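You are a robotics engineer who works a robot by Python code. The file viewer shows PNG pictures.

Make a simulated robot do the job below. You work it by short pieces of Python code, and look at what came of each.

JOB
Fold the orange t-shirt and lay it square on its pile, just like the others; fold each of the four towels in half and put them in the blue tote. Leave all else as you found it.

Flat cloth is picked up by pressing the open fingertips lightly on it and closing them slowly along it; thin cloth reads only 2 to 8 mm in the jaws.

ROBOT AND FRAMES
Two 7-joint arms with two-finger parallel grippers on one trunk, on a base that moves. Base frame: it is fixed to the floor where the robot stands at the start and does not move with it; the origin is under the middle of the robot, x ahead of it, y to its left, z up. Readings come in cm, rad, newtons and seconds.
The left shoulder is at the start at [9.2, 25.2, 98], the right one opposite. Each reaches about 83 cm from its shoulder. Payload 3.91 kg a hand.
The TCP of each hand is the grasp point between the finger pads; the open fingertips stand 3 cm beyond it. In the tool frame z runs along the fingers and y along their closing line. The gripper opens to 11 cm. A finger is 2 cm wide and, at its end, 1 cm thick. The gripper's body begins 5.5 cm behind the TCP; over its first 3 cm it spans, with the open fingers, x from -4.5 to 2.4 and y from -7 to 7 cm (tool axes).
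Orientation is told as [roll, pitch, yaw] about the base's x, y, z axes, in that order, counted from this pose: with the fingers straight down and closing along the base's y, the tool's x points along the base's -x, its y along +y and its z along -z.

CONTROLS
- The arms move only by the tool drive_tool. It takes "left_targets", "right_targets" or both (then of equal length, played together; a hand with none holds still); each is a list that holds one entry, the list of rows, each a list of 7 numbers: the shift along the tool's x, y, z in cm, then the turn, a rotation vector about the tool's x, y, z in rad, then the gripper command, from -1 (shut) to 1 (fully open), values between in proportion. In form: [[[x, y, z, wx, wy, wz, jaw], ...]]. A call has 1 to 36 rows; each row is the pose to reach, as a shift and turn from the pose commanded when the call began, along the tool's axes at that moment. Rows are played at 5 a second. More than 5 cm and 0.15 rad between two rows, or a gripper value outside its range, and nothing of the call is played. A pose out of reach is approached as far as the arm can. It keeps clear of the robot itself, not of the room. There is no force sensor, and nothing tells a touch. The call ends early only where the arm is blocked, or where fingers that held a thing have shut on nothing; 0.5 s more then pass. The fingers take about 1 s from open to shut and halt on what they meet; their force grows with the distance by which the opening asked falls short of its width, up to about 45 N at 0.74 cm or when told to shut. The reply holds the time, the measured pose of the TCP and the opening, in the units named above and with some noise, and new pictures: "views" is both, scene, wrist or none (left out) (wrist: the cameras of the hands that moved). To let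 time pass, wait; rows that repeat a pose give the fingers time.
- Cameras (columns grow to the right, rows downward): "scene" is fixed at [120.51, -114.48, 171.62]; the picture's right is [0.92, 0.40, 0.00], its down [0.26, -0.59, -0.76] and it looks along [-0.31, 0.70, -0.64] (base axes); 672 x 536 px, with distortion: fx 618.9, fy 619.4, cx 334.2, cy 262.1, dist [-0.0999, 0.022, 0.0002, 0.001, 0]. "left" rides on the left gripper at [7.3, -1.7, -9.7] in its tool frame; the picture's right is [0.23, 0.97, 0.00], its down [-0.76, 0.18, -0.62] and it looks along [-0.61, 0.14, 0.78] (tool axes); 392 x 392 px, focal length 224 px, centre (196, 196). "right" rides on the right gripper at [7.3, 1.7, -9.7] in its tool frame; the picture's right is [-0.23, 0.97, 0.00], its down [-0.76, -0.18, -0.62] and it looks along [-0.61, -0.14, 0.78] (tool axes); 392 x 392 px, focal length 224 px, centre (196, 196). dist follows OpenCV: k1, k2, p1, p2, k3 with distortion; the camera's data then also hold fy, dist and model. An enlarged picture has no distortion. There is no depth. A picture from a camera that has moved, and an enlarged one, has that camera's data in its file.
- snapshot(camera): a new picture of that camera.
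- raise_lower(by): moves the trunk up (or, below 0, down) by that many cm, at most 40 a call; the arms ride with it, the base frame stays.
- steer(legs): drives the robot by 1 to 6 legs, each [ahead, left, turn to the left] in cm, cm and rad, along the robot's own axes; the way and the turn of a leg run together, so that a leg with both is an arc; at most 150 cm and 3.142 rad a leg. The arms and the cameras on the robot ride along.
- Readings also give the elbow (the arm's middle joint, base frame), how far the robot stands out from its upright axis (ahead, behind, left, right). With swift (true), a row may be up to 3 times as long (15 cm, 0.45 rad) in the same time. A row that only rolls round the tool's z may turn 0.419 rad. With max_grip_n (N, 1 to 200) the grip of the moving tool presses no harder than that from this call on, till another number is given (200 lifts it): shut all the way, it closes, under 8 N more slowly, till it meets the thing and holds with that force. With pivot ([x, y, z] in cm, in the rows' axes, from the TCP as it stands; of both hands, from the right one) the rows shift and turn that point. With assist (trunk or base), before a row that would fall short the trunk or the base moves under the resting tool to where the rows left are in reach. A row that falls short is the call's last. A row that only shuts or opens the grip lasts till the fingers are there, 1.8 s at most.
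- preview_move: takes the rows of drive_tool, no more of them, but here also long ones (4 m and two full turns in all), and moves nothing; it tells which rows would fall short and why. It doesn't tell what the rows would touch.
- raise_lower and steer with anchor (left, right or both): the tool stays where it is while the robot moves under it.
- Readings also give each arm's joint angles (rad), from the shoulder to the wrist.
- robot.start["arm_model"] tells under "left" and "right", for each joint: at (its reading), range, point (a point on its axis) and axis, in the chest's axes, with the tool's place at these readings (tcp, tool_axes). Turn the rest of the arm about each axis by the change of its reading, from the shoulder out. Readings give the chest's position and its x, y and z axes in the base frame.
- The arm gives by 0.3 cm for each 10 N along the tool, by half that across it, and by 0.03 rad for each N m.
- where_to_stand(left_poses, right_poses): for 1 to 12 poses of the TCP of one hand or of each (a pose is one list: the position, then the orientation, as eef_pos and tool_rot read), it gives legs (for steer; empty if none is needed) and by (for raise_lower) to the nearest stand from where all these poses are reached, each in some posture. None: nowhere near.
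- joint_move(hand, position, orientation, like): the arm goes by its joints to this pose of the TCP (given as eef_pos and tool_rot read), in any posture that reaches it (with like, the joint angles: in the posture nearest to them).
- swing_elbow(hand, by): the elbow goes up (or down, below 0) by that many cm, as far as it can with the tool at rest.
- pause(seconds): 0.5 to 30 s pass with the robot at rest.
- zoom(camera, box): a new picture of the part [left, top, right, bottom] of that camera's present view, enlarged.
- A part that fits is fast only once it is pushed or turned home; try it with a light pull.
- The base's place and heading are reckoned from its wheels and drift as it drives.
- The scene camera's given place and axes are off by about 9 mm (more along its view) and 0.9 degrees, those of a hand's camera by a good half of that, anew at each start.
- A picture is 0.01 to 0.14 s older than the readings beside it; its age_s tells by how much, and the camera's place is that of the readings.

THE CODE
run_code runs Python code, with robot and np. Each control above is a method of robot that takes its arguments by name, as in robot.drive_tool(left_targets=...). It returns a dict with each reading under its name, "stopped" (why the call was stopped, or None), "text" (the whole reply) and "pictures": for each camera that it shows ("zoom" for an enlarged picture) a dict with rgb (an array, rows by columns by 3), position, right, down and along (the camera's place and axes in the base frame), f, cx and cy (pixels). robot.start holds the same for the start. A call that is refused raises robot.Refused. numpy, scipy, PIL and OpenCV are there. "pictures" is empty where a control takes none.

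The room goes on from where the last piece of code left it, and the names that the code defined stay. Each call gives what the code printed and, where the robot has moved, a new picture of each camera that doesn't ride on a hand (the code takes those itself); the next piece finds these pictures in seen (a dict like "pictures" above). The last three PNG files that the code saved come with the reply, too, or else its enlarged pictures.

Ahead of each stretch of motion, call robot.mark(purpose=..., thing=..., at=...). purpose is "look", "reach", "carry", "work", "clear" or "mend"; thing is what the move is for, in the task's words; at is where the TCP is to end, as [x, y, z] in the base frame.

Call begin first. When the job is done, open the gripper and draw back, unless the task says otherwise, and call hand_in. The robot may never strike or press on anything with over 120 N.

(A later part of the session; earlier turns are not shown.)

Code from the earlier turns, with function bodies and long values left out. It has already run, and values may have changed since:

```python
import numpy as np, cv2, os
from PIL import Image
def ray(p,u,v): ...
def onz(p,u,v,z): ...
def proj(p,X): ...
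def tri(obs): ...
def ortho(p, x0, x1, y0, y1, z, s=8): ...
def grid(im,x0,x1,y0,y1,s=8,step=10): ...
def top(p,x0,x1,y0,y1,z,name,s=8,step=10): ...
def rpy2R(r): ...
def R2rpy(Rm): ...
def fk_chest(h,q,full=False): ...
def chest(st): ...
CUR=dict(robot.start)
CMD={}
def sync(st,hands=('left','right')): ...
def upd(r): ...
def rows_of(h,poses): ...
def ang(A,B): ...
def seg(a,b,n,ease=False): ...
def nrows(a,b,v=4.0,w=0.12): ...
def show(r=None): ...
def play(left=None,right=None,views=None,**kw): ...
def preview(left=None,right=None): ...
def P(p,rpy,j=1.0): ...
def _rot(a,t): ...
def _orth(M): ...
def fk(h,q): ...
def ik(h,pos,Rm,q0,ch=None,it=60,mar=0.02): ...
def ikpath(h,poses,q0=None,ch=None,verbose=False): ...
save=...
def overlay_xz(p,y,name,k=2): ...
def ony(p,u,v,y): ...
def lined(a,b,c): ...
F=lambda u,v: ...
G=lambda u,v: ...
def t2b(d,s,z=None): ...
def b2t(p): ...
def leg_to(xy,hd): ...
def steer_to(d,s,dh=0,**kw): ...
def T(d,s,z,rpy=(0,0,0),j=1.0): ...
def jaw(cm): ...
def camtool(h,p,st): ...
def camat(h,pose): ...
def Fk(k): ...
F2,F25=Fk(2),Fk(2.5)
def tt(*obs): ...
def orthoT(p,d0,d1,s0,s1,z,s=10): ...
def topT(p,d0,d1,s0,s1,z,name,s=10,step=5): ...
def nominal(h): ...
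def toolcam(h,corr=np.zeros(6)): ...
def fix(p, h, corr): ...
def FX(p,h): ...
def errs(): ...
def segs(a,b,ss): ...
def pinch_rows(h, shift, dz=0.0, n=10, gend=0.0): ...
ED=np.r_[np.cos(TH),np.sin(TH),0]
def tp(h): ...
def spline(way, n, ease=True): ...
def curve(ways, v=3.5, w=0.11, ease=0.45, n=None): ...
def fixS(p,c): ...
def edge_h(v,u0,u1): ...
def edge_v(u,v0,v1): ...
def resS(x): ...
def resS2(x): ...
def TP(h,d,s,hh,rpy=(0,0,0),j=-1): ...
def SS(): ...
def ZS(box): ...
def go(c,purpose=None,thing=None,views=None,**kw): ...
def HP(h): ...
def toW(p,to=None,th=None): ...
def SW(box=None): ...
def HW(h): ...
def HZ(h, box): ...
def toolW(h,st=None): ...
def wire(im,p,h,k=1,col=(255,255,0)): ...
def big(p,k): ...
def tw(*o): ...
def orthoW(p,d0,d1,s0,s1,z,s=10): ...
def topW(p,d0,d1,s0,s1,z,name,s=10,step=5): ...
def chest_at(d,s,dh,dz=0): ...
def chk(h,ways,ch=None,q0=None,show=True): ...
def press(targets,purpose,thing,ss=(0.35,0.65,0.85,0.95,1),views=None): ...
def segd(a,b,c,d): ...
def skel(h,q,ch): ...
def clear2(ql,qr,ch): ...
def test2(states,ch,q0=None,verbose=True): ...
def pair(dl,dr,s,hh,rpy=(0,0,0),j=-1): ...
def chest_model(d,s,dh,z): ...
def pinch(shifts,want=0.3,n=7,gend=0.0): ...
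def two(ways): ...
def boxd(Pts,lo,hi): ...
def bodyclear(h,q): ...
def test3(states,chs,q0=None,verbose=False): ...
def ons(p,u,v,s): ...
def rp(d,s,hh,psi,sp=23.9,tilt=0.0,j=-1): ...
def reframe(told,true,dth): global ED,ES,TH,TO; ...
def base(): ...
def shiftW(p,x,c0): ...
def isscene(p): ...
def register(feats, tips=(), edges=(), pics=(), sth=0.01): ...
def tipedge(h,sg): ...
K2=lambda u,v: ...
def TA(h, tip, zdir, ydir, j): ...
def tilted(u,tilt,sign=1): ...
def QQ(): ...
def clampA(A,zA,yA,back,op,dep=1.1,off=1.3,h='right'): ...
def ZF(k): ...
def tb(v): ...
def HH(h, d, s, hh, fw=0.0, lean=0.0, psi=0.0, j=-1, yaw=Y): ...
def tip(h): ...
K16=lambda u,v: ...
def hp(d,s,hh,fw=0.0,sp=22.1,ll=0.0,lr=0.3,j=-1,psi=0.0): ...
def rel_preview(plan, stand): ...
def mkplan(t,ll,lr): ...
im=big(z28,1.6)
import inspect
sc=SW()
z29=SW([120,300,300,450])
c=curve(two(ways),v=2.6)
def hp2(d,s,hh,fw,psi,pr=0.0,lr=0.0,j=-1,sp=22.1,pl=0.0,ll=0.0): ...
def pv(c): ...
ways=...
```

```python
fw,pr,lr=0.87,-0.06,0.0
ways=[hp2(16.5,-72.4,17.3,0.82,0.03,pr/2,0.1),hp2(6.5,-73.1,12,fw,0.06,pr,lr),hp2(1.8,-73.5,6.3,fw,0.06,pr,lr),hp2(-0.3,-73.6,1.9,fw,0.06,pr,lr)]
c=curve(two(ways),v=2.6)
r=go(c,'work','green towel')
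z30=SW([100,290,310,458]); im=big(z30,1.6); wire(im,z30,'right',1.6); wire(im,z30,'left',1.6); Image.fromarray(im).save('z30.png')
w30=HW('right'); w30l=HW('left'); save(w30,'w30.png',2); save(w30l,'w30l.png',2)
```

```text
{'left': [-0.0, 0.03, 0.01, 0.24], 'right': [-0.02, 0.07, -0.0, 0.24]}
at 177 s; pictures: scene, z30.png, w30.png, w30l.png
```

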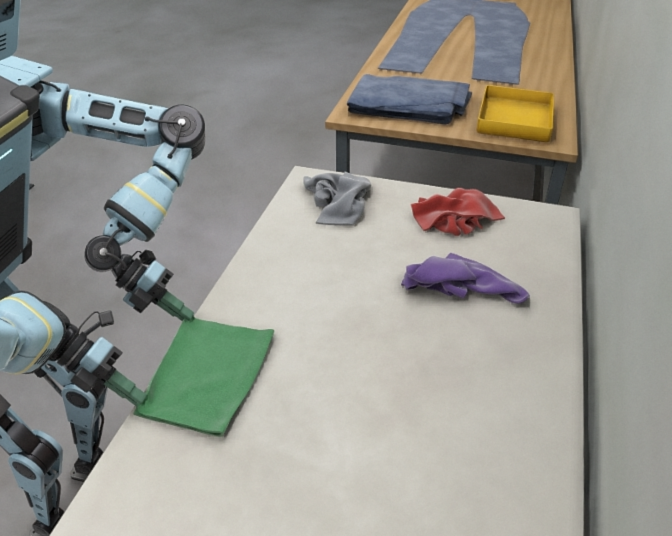

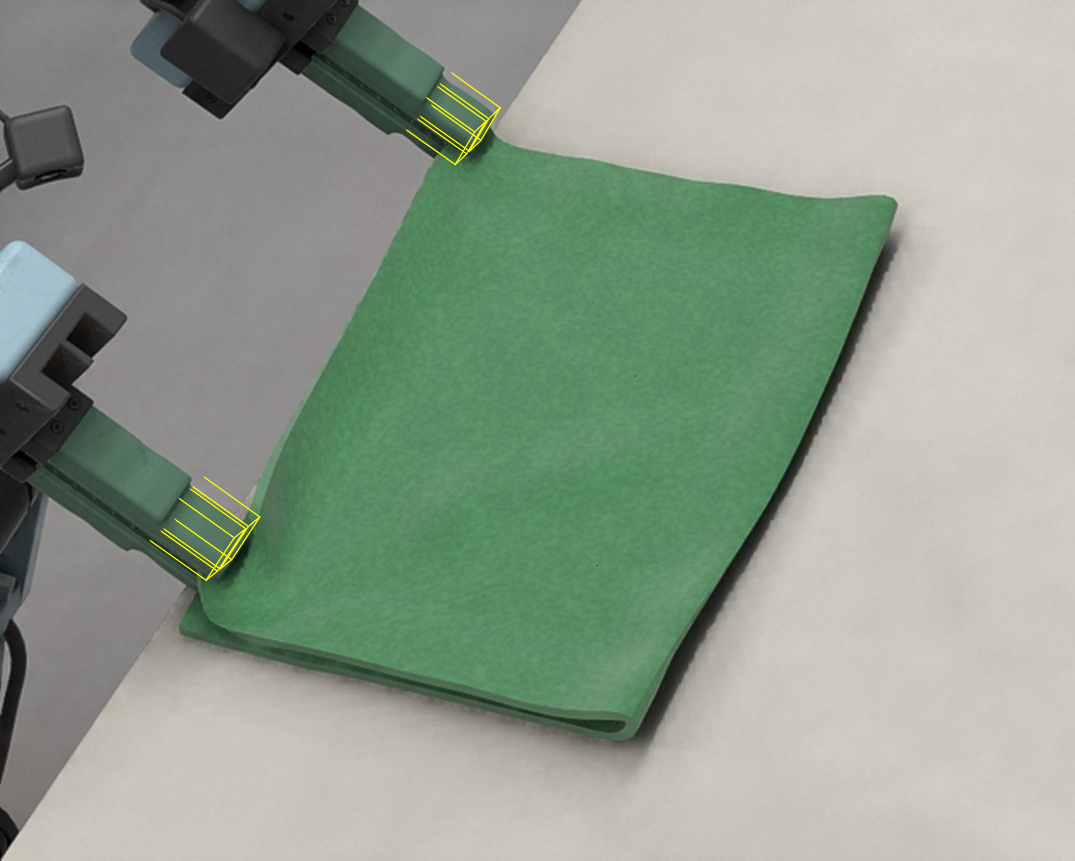

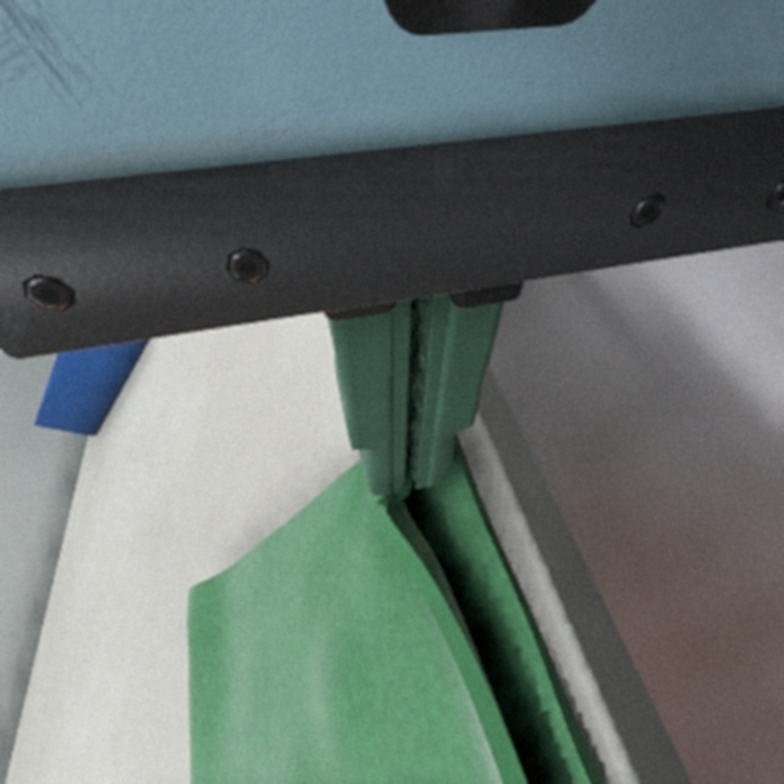

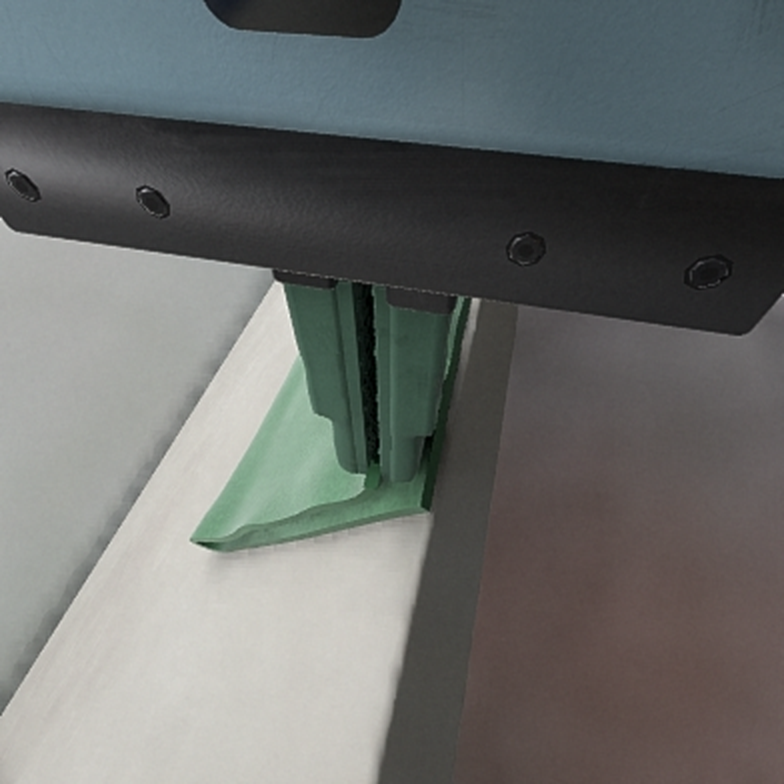

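```python
print('R bottom corner',onz(z30,*K16(181,629),80.4))
print('fold R',tw((z30,*K16(638,722)),(w30,*F2(362,462))), onz(z30,*K16(638,722),80.8))
print('fold L',tw((z30,*K16(897,205)),(w30l,*F2(191,542))), onz(z30,*K16(897,205),80.9))
print('L bottom corner',onz(w30l,*F2(426,508),80.4))
print('L table edge',onz(w30l,*F2(383,780),80.15),onz(w30l,*F2(420,540),80.15))
print('R table edge',onz(w30,*F2(640,780),80.4),onz(w30,*F2(480,440),80.4))
print('R bottom edge',onz(w30,*F2(590,770),80.7),onz(w30,*F2(462,465),80.7))
print(tip('left'),tip('right'))
zl=HZ('left',[150,190,250,290]); save(zl,'zl.png',1.6)
zr_=SW([120,380,180,430]); save(zr_,'zr_.png',1.3,False)
```

```text
R bottom corner [ -0.63 -87.21  80.4 ]
fold R (array([ 12.23, -87.56,  76.34]), array([4.83, 4.83])) [ 17.15 -86.47  80.8 ]
fold L (array([ 17.24, -61.02,  81.75]), array([0.1, 0.1])) [ 16.89 -60.38  80.9 ]
L bottom corner [ -2.08 -61.05  80.4 ]
L table edge [ -2.41 -54.79  80.15] [ -1.82 -60.19  80.15]
R table edge [ -1.91 -76.2   80.4 ] [ -1.55 -84.58  80.4 ]
R bottom edge [ -1.1  -76.51  80.7 ] [ -0.79 -84.06  80.7 ]
[ -0.96 -62.57  82.05] [  0.36 -84.63  82.1 ]
at 177 s; pictures: zl.png, zr_.png
```

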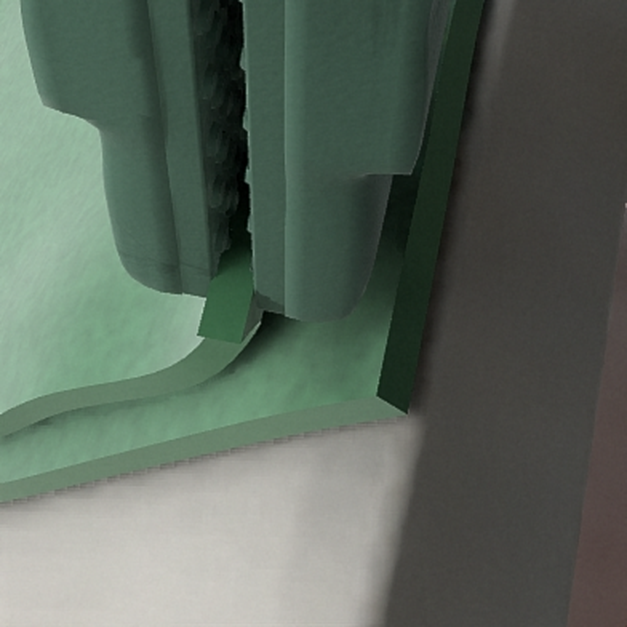

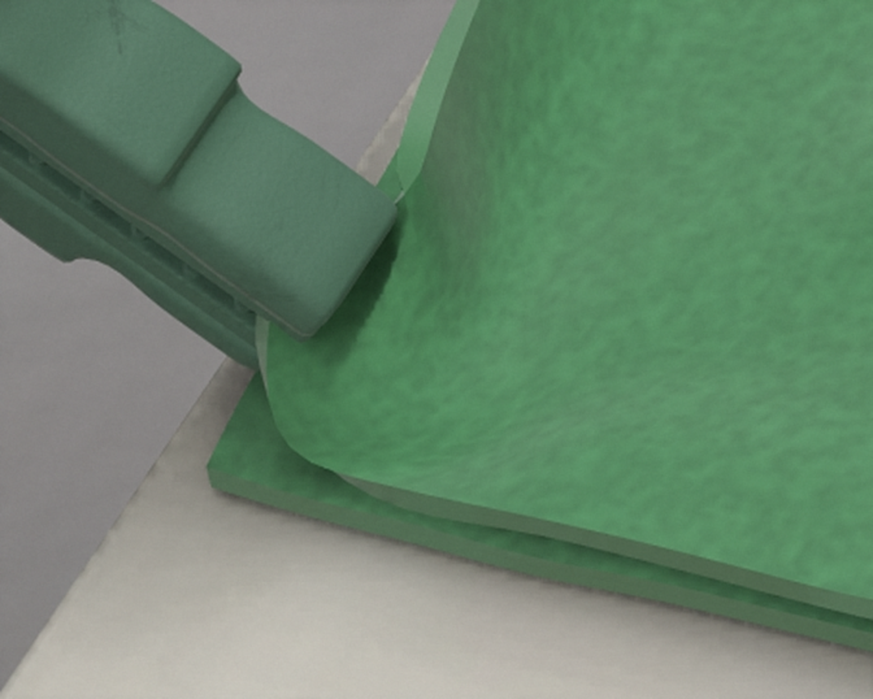

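```python
fw=0.87
def lr2(dl,dr,hh,fw,j,sl=-62.6,sr=-84.7,pl=0.06,pr=0.0):
    return (HH('left',dl,sl,hh,fw,0,pl,j),HH('right',dr,sr,hh-0.2,fw,0,pr,j))
w0=(CMD['left'],CMD['right'])
w1=lr2(-2.1,-0.2,1.8,fw,-1,sr=-84.9); w2=lr2(-2.1,-0.2,2.2,fw,jaw(1.4),sr=-84.9); w3=lr2(-2.6,-0.8,2.6,fw,jaw(2.0),sr=-84.9); w4=lr2(-3.9,-2.2,3.3,fw,jaw(2.4),sr=-84.9)
c={}
for i,h in enumerate(('left','right')):
    c[h]=segs(w0[i],w1[i],(0.5,1))+[w2[i],w3[i],w4[i]]
old=dict(CMD); CMD['left'],CMD['right']=w4
c2=curve(two([lr2(-3.6,-2.0,6.5,0.75,jaw(3.0),pl=0.04),lr2(7,7.5,9,0.25,jaw(3.0),-62.9,-84.4,0.02),lr2(15.6,15.6,4.5,-0.1,jaw(3.0),-63.1,-84.1,0.0)]),v=3.6,w=0.12,ease=0.3)
CMD.update(old)
print(pv({h:c[h]+c2[h] for h in c}), len(c2['left']))
```

```text
every row is in reach 9
at 177 s; pictures: scene
```

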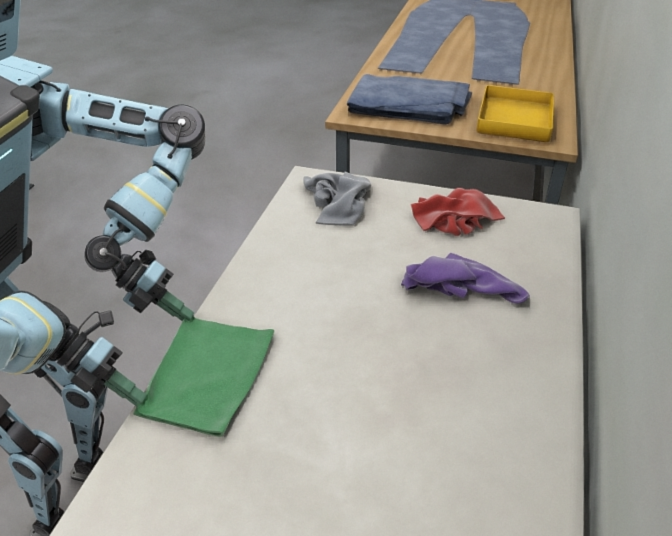

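```python
r=go(c,'clear','green towel')
z31=SW([100,290,310,458]); save(z31,'z31.png',1.3,False)
w31=HW('right'); w31l=HW('left')
Image.fromarray(np.hstack([big(w31l,1.6)[::-1,::-1],big(w31,1.6)[::-1,::-1]])).save('w31.png')
```

```text
{'left': [0.01, 0.02, -0.02, 2.41], 'right': [0.03, 0.06, 0.09, 2.45]}
at 178 s; pictures: scene, z31.png, w31.png
```

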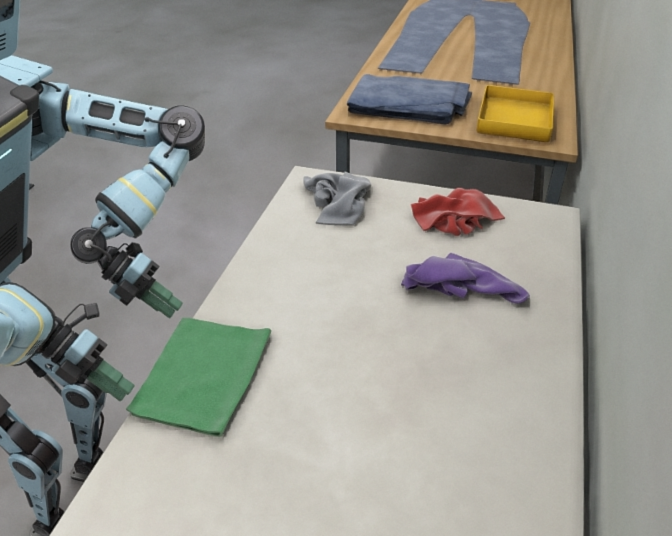

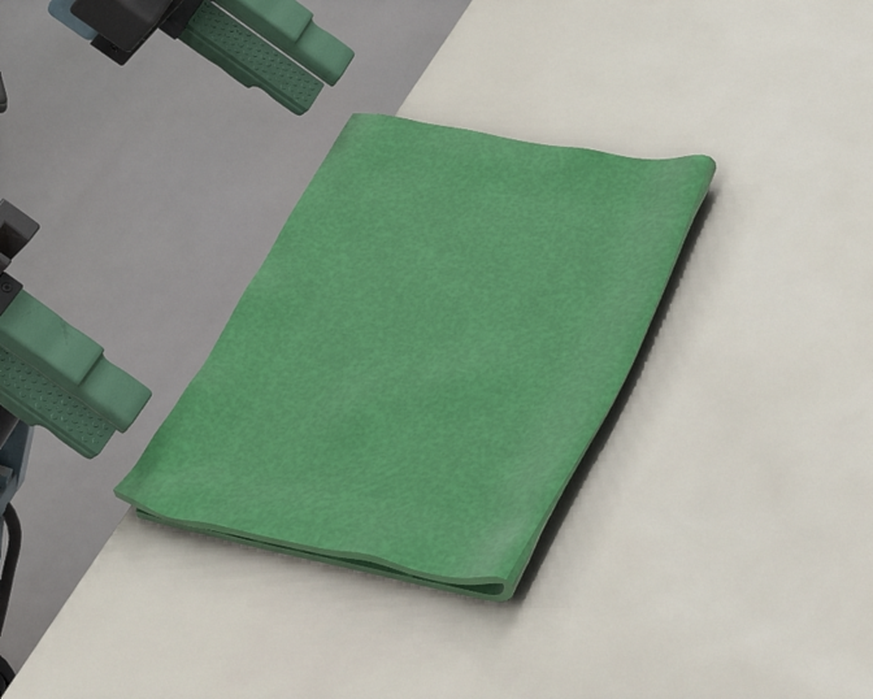

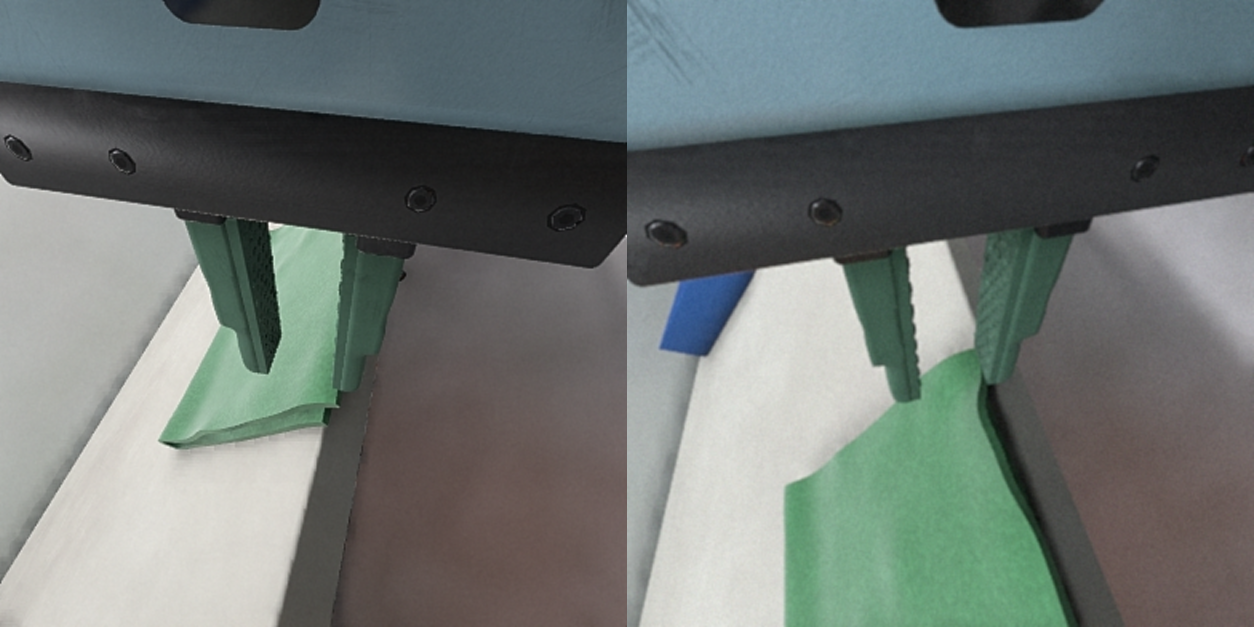

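```python
K13=lambda u,v:((u+0.5)/1.3-0.5,(v+0.5)/1.3-0.5)
print(onz(z31,*K13(517,586),80.8),onz(z31,*K13(716,165),81.0))
c2=curve(two([lr2(-3.6,-2.0,6.5,0.75,jaw(3.0),pl=0.04),lr2(7,7.5,9,0.25,jaw(3.0),-62.9,-84.4,0.02),lr2(15.4,15.6,4.0,-0.1,jaw(3.0),-63.1,-84.1,0.0)]),v=3.6,w=0.12,ease=0.4)
r=go(c2,'reach','green towel')
z32=SW([130,300,310,444]); im=big(z32,1.6); wire(im,z32,'right',1.6); wire(im,z32,'left',1.6); Image.fromarray(im).save('z32.png')
w32=HW('right'); w32l=HW('left'); save(w32,'w32.png',2); save(w32l,'w32l.png',2)
```

```text
[ 17.07 -86.45  80.8 ] [ 16.25 -60.54  81.  ]
{'left': [0.0, -0.07, 0.0, 3.09], 'right': [-0.05, 0.14, -0.01, 3.03]}
at 181 s; pictures: scene, z32.png, w32.png, w32l.png
```

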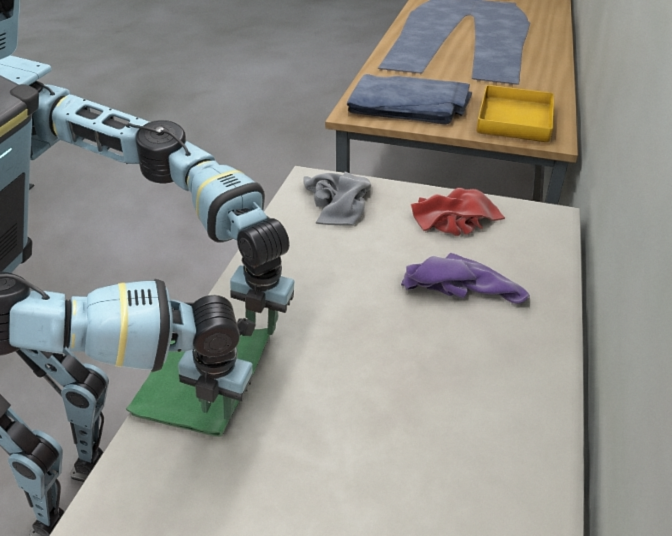

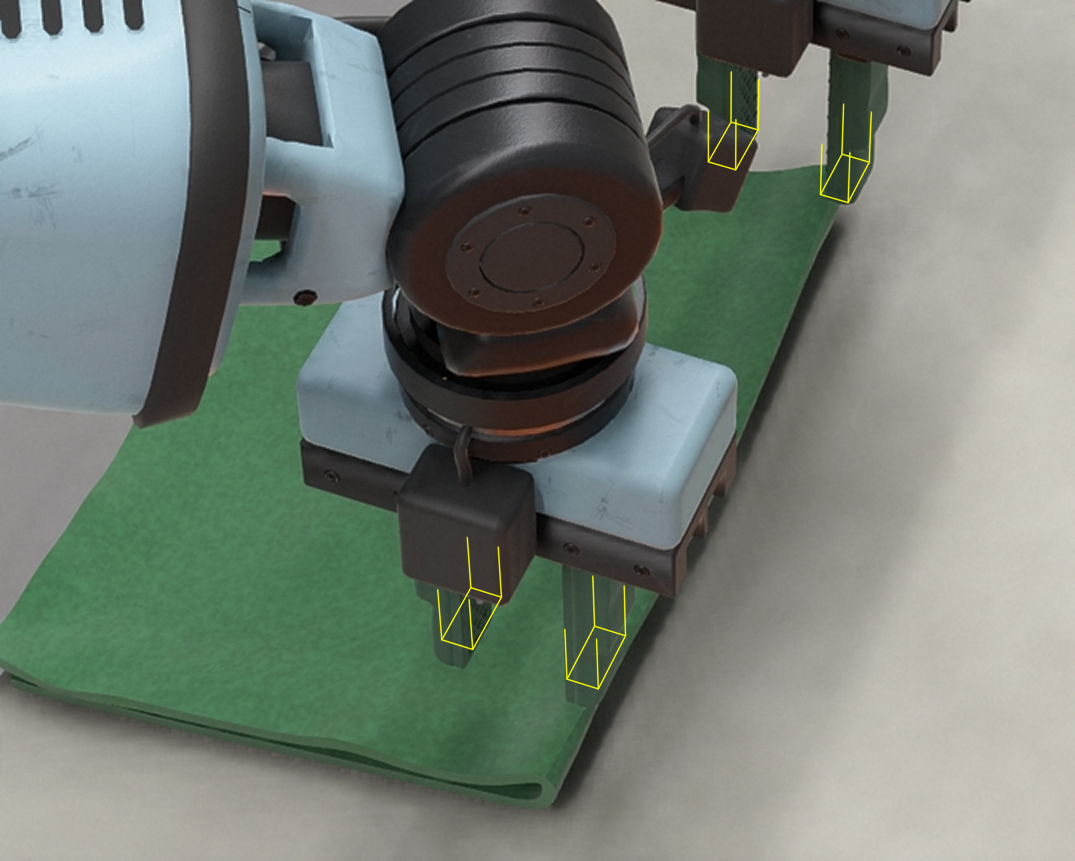

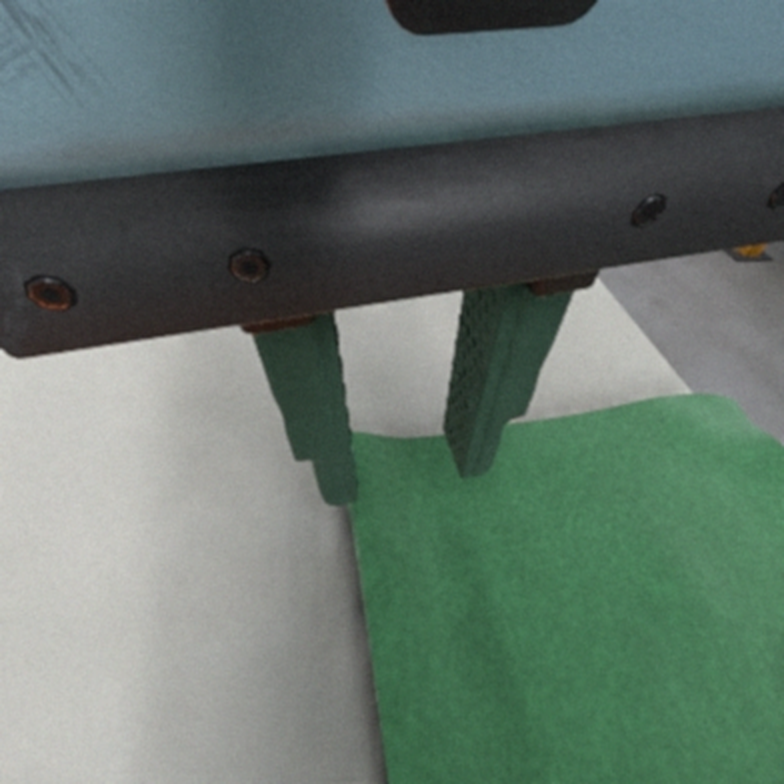

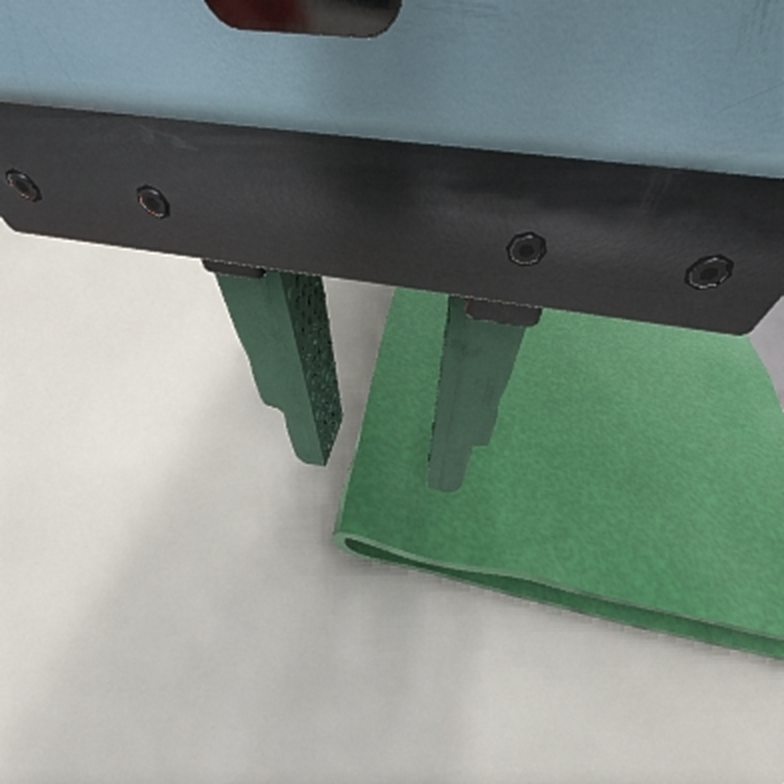

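```python
for uv in [(333,537),(347,485),(372,385)]: print('L',onz(w32l,*F2(*uv),81.1))
for uv in [(352,520),(362,600),(386,770),(355,433)]: print('R',onz(w32,*F2(*uv),81.3))
print(tip('left'),tip('right'))
```

```text
L [ 16.22 -60.96  81.1 ]
L [ 16.3  -62.94  81.1 ]
L [ 16.55 -67.76  81.1 ]
R [ 17.03 -83.5   81.3 ]
R [ 17.16 -80.86  81.3 ]
R [ 17.3  -76.74  81.3 ]
R [ 16.3  -87.09  81.3 ]
[ 15.4  -63.1   84.15] [ 15.6 -84.1  84.2]
at 181 s; pictures: none, as the robot has not moved
```

```python
t={'left':HH('left',15.3,-63.2,0.2,-0.1,0,0,jaw(3.0)),'right':HH('right',16.05,-84.1,0.15,-0.1,0,0,jaw(3.0))}
r=press(t,'reach','green towel',ss=(0.4,0.75,0.92,1))
w33=HW('right'); w33l=HW('left')
zl=HZ('left',[130,170,260,300]); save(zl,'zl.png',1.8)
zr_=SW([195,400,245,445]); save(zr_,'zr_.png',1.1,False)
```

```text
{'left': [-0.01, 0.02, 0.2, 3.09], 'right': [-0.03, 0.04, 0.3, 3.06]}
at 182 s; pictures: scene, zl.png, zr_.png
```

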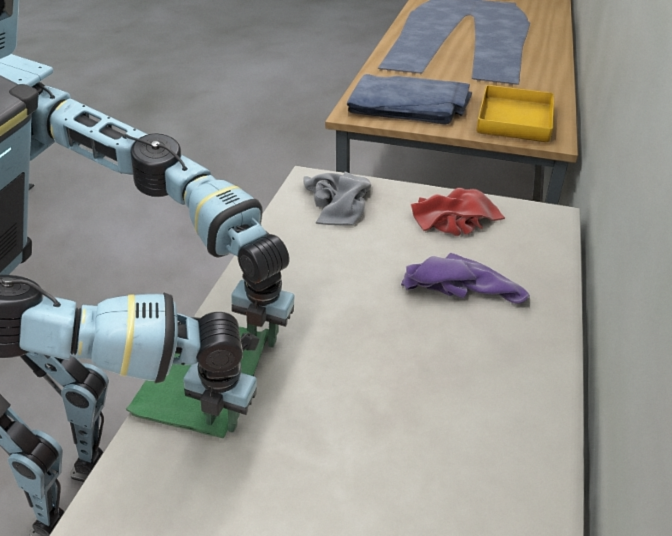

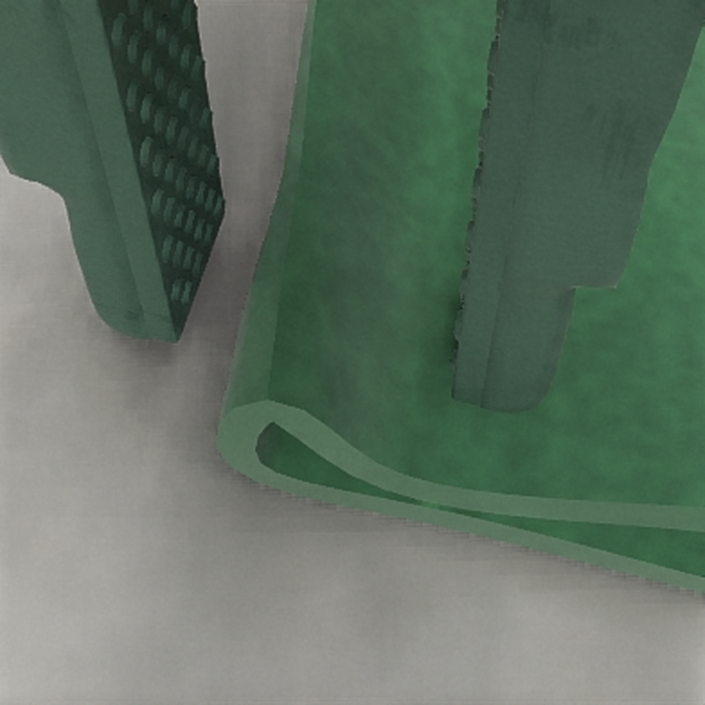

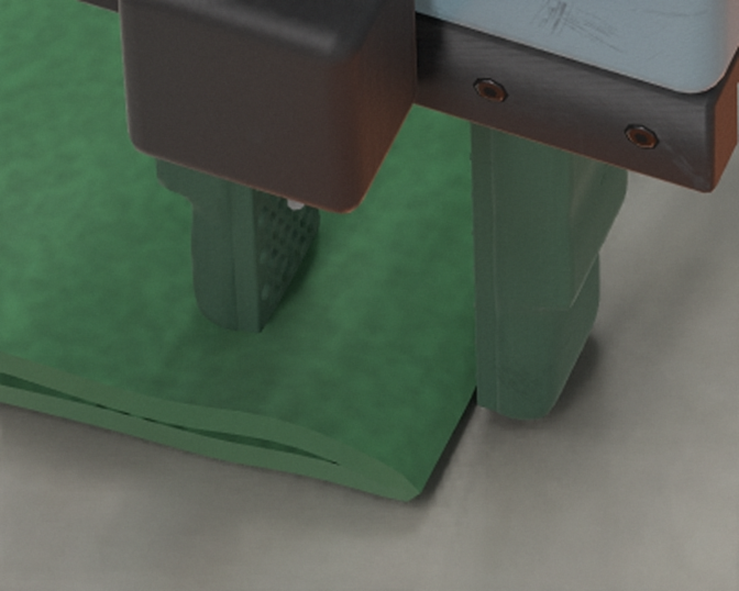

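```python
r=pinch({'left':-1.35*ED,'right':-1.35*ED},want=0.25,n=7)
zl=HZ('left',[130,170,260,300]); save(zl,'zl.png',1.8)
zr_=SW([190,400,240,445]); save(zr_,'zr_.png',1.1,False)
```

```text
{'left': [0.06, -0.03, 0.26, 0.61], 'right': [0.12, 0.14, 0.38, 0.34]}
at 184 s; pictures: scene, zl.png, zr_.png
```

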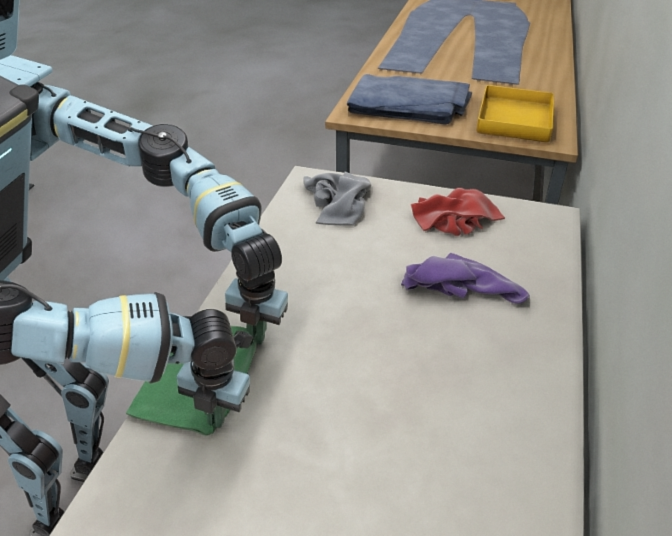

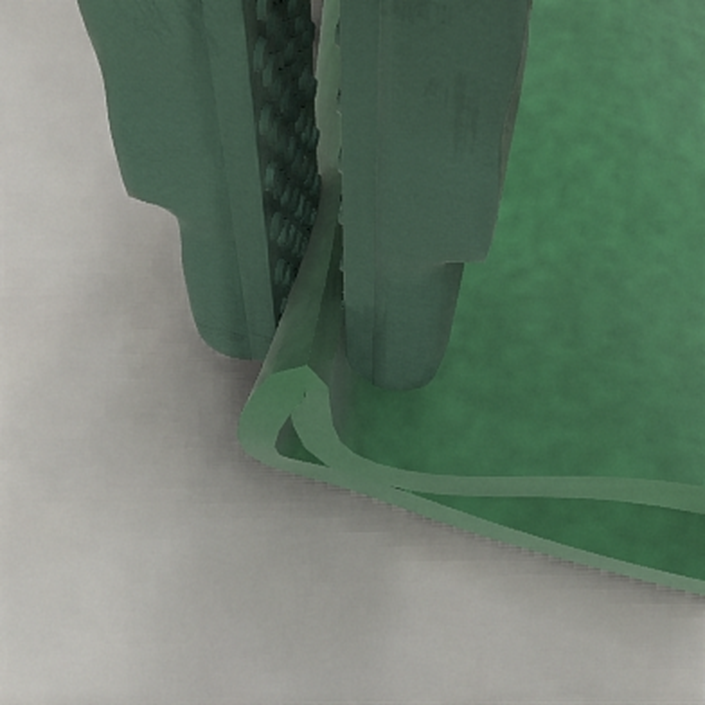

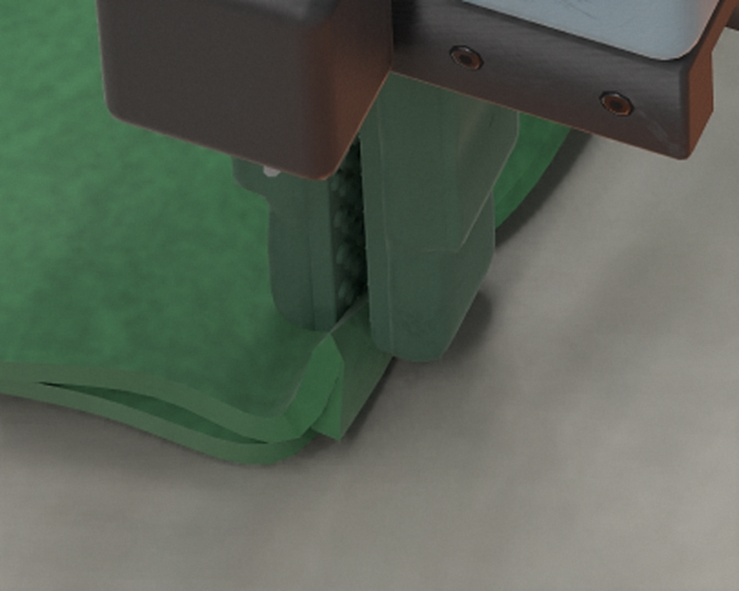

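```python
def hf(d,s,hh,fw=0.0,sp=20.9,psi=0.0,j=-1,lr=0.0,ll=0.0):
    e=np.array([-np.sin(psi),np.cos(psi)])*sp/2
    return (HH('left',d+e[0],s+e[1],hh,fw,ll,psi,j),HH('right',d-e[0],s-e[1],hh,fw,lr,psi,j))
print(tip('left'),tip('right'))
ways=[hf(13.6,-73.65,4,-0.1,psi=0.025),hf(10,-73.8,13,-0.03,psi=0.015),hf(8.5,-74.2,22,0.08),hf(9,-75,30.5,0.2)]
c=curve(two(ways),v=2.8)
r=go(c,'carry','green towel')
z34=SW([100,200,330,420]); save(z34,'z34.png',1.6,False)
w34=HW('right'); w34l=HW('left')
Image.fromarray(np.hstack([big(w34l,1.8)[::-1,::-1],big(w34,1.8)[::-1,::-1]])).save('w34.png')
print(CUR['text'][:1500])
```

```text
[ 13.95 -63.2   80.35] [ 14.7  -84.1   80.55]
{'left': [0.01, -0.06, 0.03, 0.41], 'right': [0.02, 0.06, 0.02, 0.31]}
clock: 0.0
left_eef_pos: [37.76, 27.37, 103.32]
left_tool_rot: [0.005, -0.003, 0.004]
left_finger_gap: 11.02
left_joint angles: [2.84, 1.035, -1.475, 2.084, 2.189, -1.943, 1.185]
left_elbow: [24.89, 52.28, 109.7]
right_eef_pos: [41.27, -12.32, 96.62]
right_tool_rot: [0.005, -0.005, -0.004]
right_finger_gap: 11.02
right_joint angles: [2.625, 0.623, -1.464, 2.039, -1.117, 1.712, -1.67]
right_elbow: [35.39, -42.2, 109.79]
trunk travel left (down, up): [-23.8, 27.6]
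robot x, y, heading: [-0.0, 0.02, 0.004]
stands out: [46.0, 32.0, 59.0, 49.0]
chest position: [7.61, 0.01, 99.17]
chest axes: [[0.8004, 0.0, -0.5995], [0.0, 1.0, 0.0], [0.5995, 0.0, 0.8004]]
at 187 s; pictures: scene, z34.png, w34.png
```

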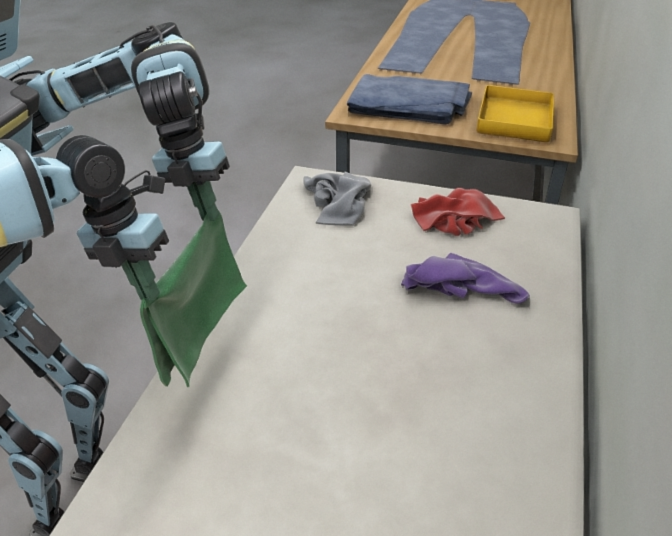

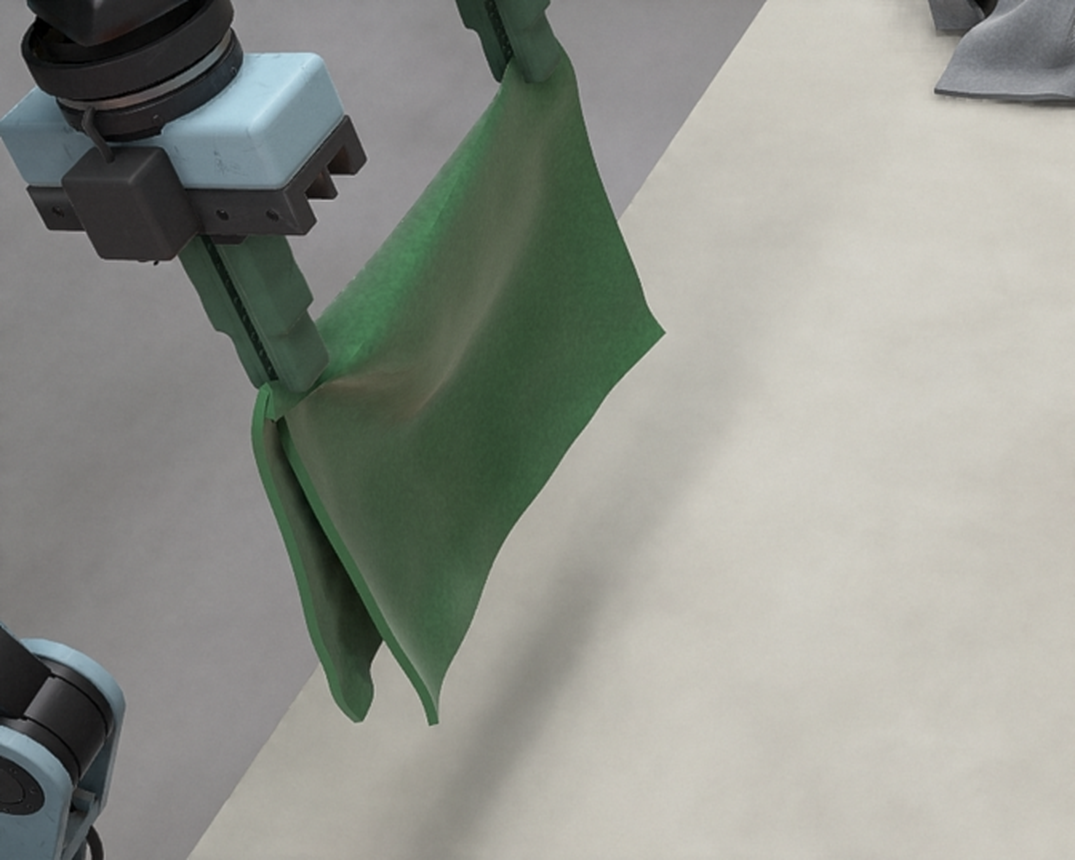

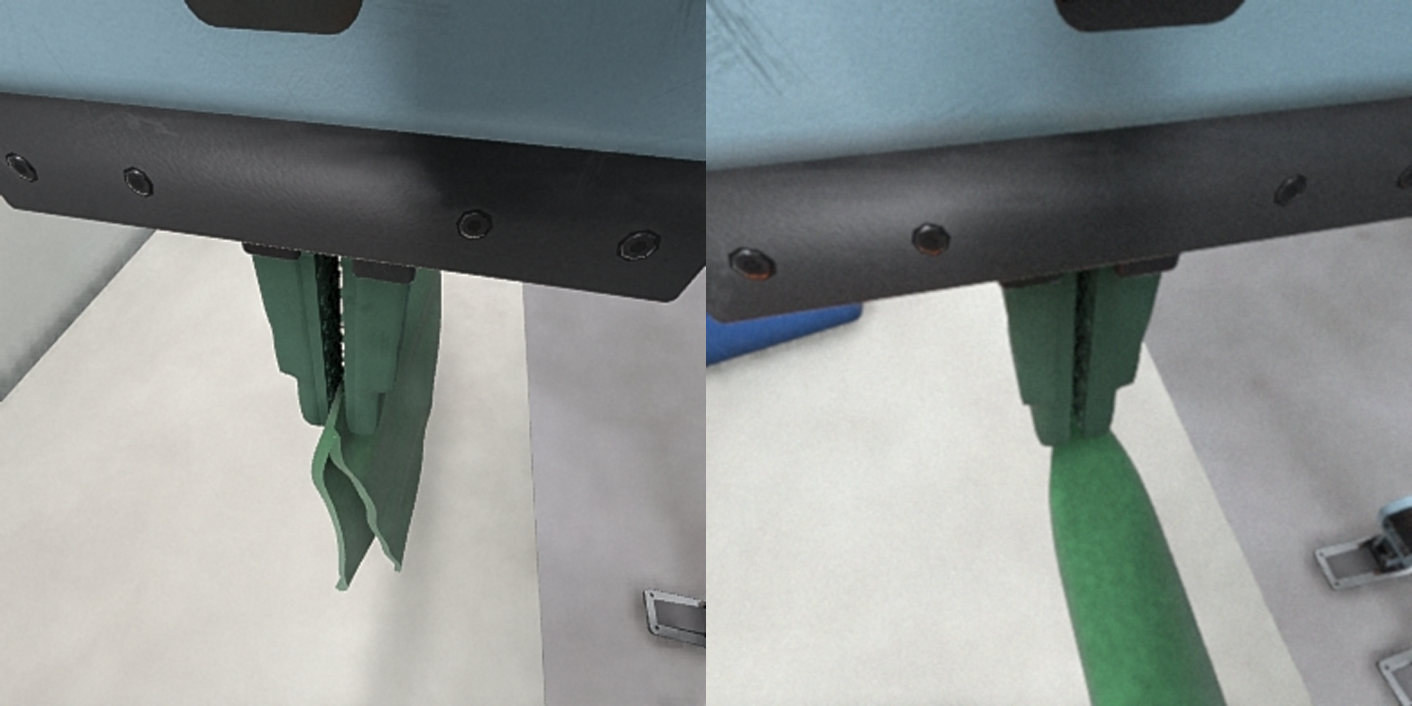

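```python
F18=lambda u,v:(391-((u+0.5)/1.8-0.5),391-((v+0.5)/1.8-0.5))
print(tw((z34,*K16(665,333)),(w34l,*F18(342,589))), tip('left'))
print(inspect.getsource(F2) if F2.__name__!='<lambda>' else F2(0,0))
def tote_plan(s,z0=0.0,d1=68.0,fws=(0.55,0.6,0.5,0.3,0.12,0.05)):
    return [hf(d1-8,s,29,fws[0]),hf(d1,s,z0+19.0,fws[1]),hf(d1-6,s,z0+16.8,fws[2]),hf(d1-13,s,z0+11.5,fws[3]),hf(d1-17.5,s,z0+5,fws[4]),hf(d1-19,s,z0+1.8,fws[5])]
for bd in (-12,-14,-16):
  for f1 in (0.5,0.7):
    pl=tote_plan(-153,fws=(f1-0.1,f1,f1-0.1,0.35,0.15,0.05))
    print(bd,f1,rel_preview(pl,(bd,-149,0))[:260])
```

```text
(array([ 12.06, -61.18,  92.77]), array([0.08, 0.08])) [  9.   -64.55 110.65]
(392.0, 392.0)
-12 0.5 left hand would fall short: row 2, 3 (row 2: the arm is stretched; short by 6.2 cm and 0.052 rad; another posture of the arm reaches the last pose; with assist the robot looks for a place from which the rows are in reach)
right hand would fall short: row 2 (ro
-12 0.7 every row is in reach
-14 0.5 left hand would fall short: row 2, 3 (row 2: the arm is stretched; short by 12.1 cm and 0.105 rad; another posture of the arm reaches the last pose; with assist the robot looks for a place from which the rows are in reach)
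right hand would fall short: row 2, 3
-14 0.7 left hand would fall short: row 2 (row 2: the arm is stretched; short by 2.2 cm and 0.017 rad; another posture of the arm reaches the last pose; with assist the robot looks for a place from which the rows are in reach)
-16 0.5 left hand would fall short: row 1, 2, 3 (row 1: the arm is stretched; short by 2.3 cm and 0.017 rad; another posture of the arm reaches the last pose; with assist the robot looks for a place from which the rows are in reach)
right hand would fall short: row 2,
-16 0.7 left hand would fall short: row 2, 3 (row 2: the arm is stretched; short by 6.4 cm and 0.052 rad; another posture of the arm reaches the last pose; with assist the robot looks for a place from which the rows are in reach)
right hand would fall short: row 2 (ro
at 188 s; pictures: scene
```

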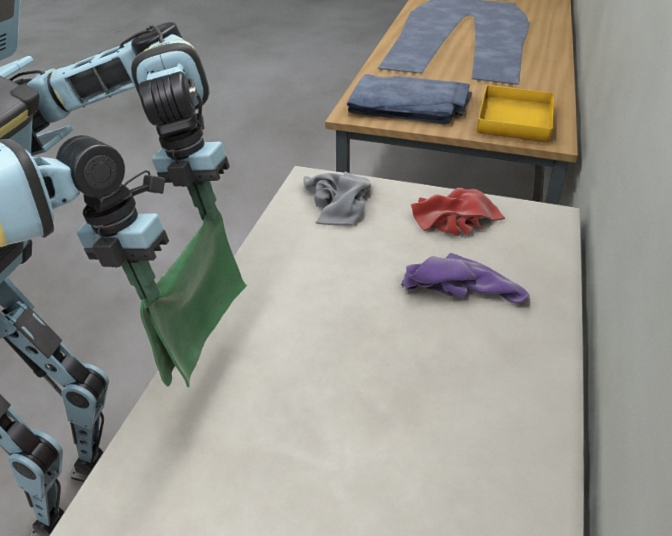

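```python
pl=tote_plan(-153,d1=64.5,fws=(0.55,0.68,0.55,0.35,0.15,0.05))
print(rel_preview(pl,(-14,-147,0))[:400])
robot.mark(purpose='carry',thing='green towel',at=list(map(float,t2b(41.7,-159.6,113))))
r=steer_to(-14,-147,0)
print(errs())
w35=HW('right'); w35l=HW('left'); save(w35,'w35.png',2); save(w35l,'w35l.png',2)
```

```text
every row is in reach
base in table frame [ -13.31 -147.54] 0.005773023999477295
{'left': [0.0, 0.0, 0.0, 0.41], 'right': [0.0, 0.0, 0.0, 0.31]}
at 195 s; pictures: scene, w35.png, w35l.png
```

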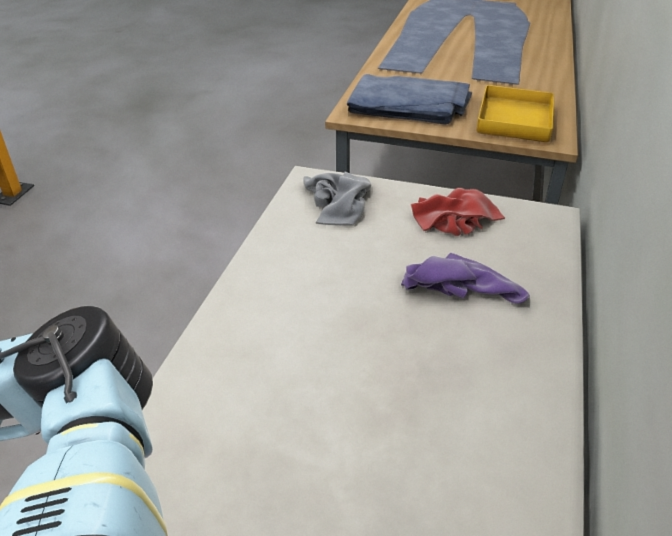

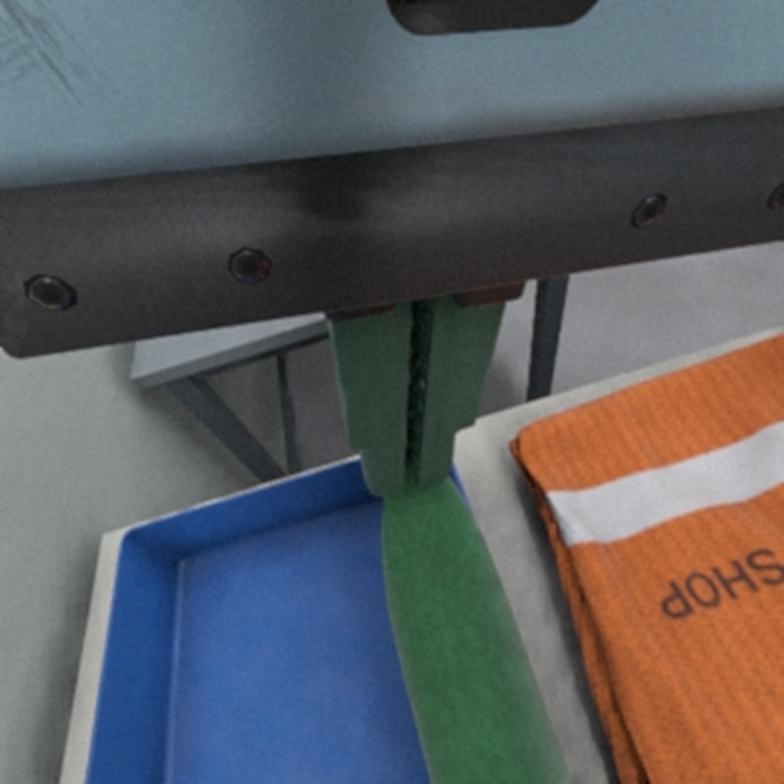

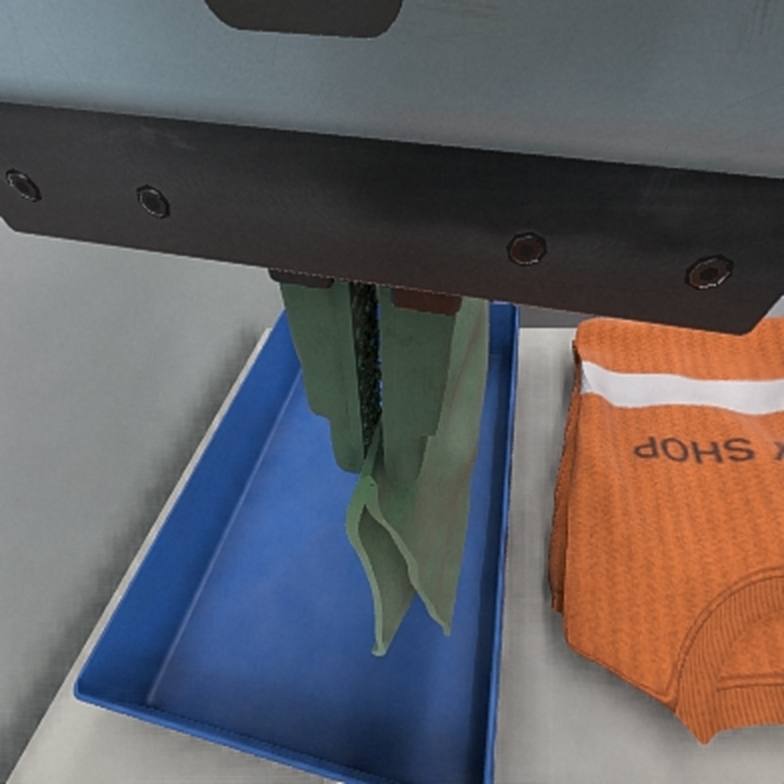

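```python
print('floor FR',onz(w35,*F2(181,562),80.6),'floor FL',onz(w35l,*F2(150,706),80.5))
for z in (88,89,90,91):
    print(z,'FR',onz(w35,*F2(124,536),z)[:2],'FL',onz(w35l,*F2(76,690),z)[:2],'NR',onz(w35l,*F2(518,305),z)[:2],'near',onz(w35l,*F2(497,770),z)[:2],'Rwall',onz(w35,*F2(355,458),z)[:2],'far',onz(w35,*F2(86,780),z)[:2],onz(w35l,*F2(272,330),z)[:2])
print('table far-right corner',onz(w35,*F2(104,534),80),onz(w35l,*F2(267,328),80), 'end',onz(w35l,*F2(550,328),80),onz(w35,*F2(600,385),80))
print('shirt',tw((w35,*F2(548,492)),(w35l,*F2(581,362))),tw((w35,*F2(568,543)),(w35l,*F2(584,392))))
print(tip('left'),tip('right'))
```

```text
floor FR [  68.05 -173.74   80.6 ] floor FL [  67.46 -130.86   80.5 ]
88 FR [  69.15 -174.43] FL [  68.73 -130.87] NR [  38.85 -174.03] near [  38.46 -132.82] Rwall [  47.   -174.95] far [  69.56 -157.26] [  68.7  -169.81]
89 FR [  68.38 -173.85] FL [  67.83 -130.93] NR [  38.82 -172.82] near [  38.45 -132.81] Rwall [  46.85 -174.36] far [  68.77 -157.17] [  67.81 -168.72]
90 FR [  67.6  -173.27] FL [  66.93 -130.98] NR [  38.79 -171.62] near [  38.43 -132.81] Rwall [  46.7  -173.77] far [  67.98 -157.08] [  66.91 -167.64]
91 FR [  66.82 -172.7 ] FL [  66.03 -131.03] NR [  38.77 -170.41] near [  38.42 -132.8 ] Rwall [  46.55 -173.18] far [  67.19 -156.98] [  66.01 -166.56]
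table far-right corner [  77.9  -180.07   80.  ] [  76.98 -178.93   80.  ] end [  34.84 -178.95   80.  ] [  19.82 -179.19   80.  ]
shirt (array([  32.1 , -167.3 ,   85.99]), array([0.16, 0.16])) (array([  32.29, -162.97,   86.2 ]), array([0.09, 0.09]))
[  42.31 -139.96  110.63] [  42.17 -160.81  110.87]
at 195 s; pictures: none, as the robot has not moved
```

```python
S0=-152.4
for f1 in (0.4,0.45,0.5,0.55):
    ways=[hf(53,-151.6,28.5,f1-0.1),hf(62,S0,21.0,f1)]
    c=curve(two(ways),v=2.8); t_=pv(c); print(f1,t_[:100])
    if 'short' not in t_: break
F1=f1+0.05
c=curve(two([hf(53,-151.6,28.5,F1-0.1),hf(62,S0,21.0,F1)]),v=2.6)
r=go(c,'carry','green towel')
w36=HW('right'); w36l=HW('left'); save(w36,'w36.png',2); save(w36l,'w36l.png',2)
```

```text
0.4 left hand would fall short: row 9 (row 9: the arm is stretched; short by 1.0 cm and 0.0 rad; the las
0.45 every row is in reach
{'left': [0.02, 0.09, 0.04, 0.41], 'right': [-0.04, 0.14, 0.09, 0.27]}
at 199 s; pictures: scene, w36.png, w36l.png
```

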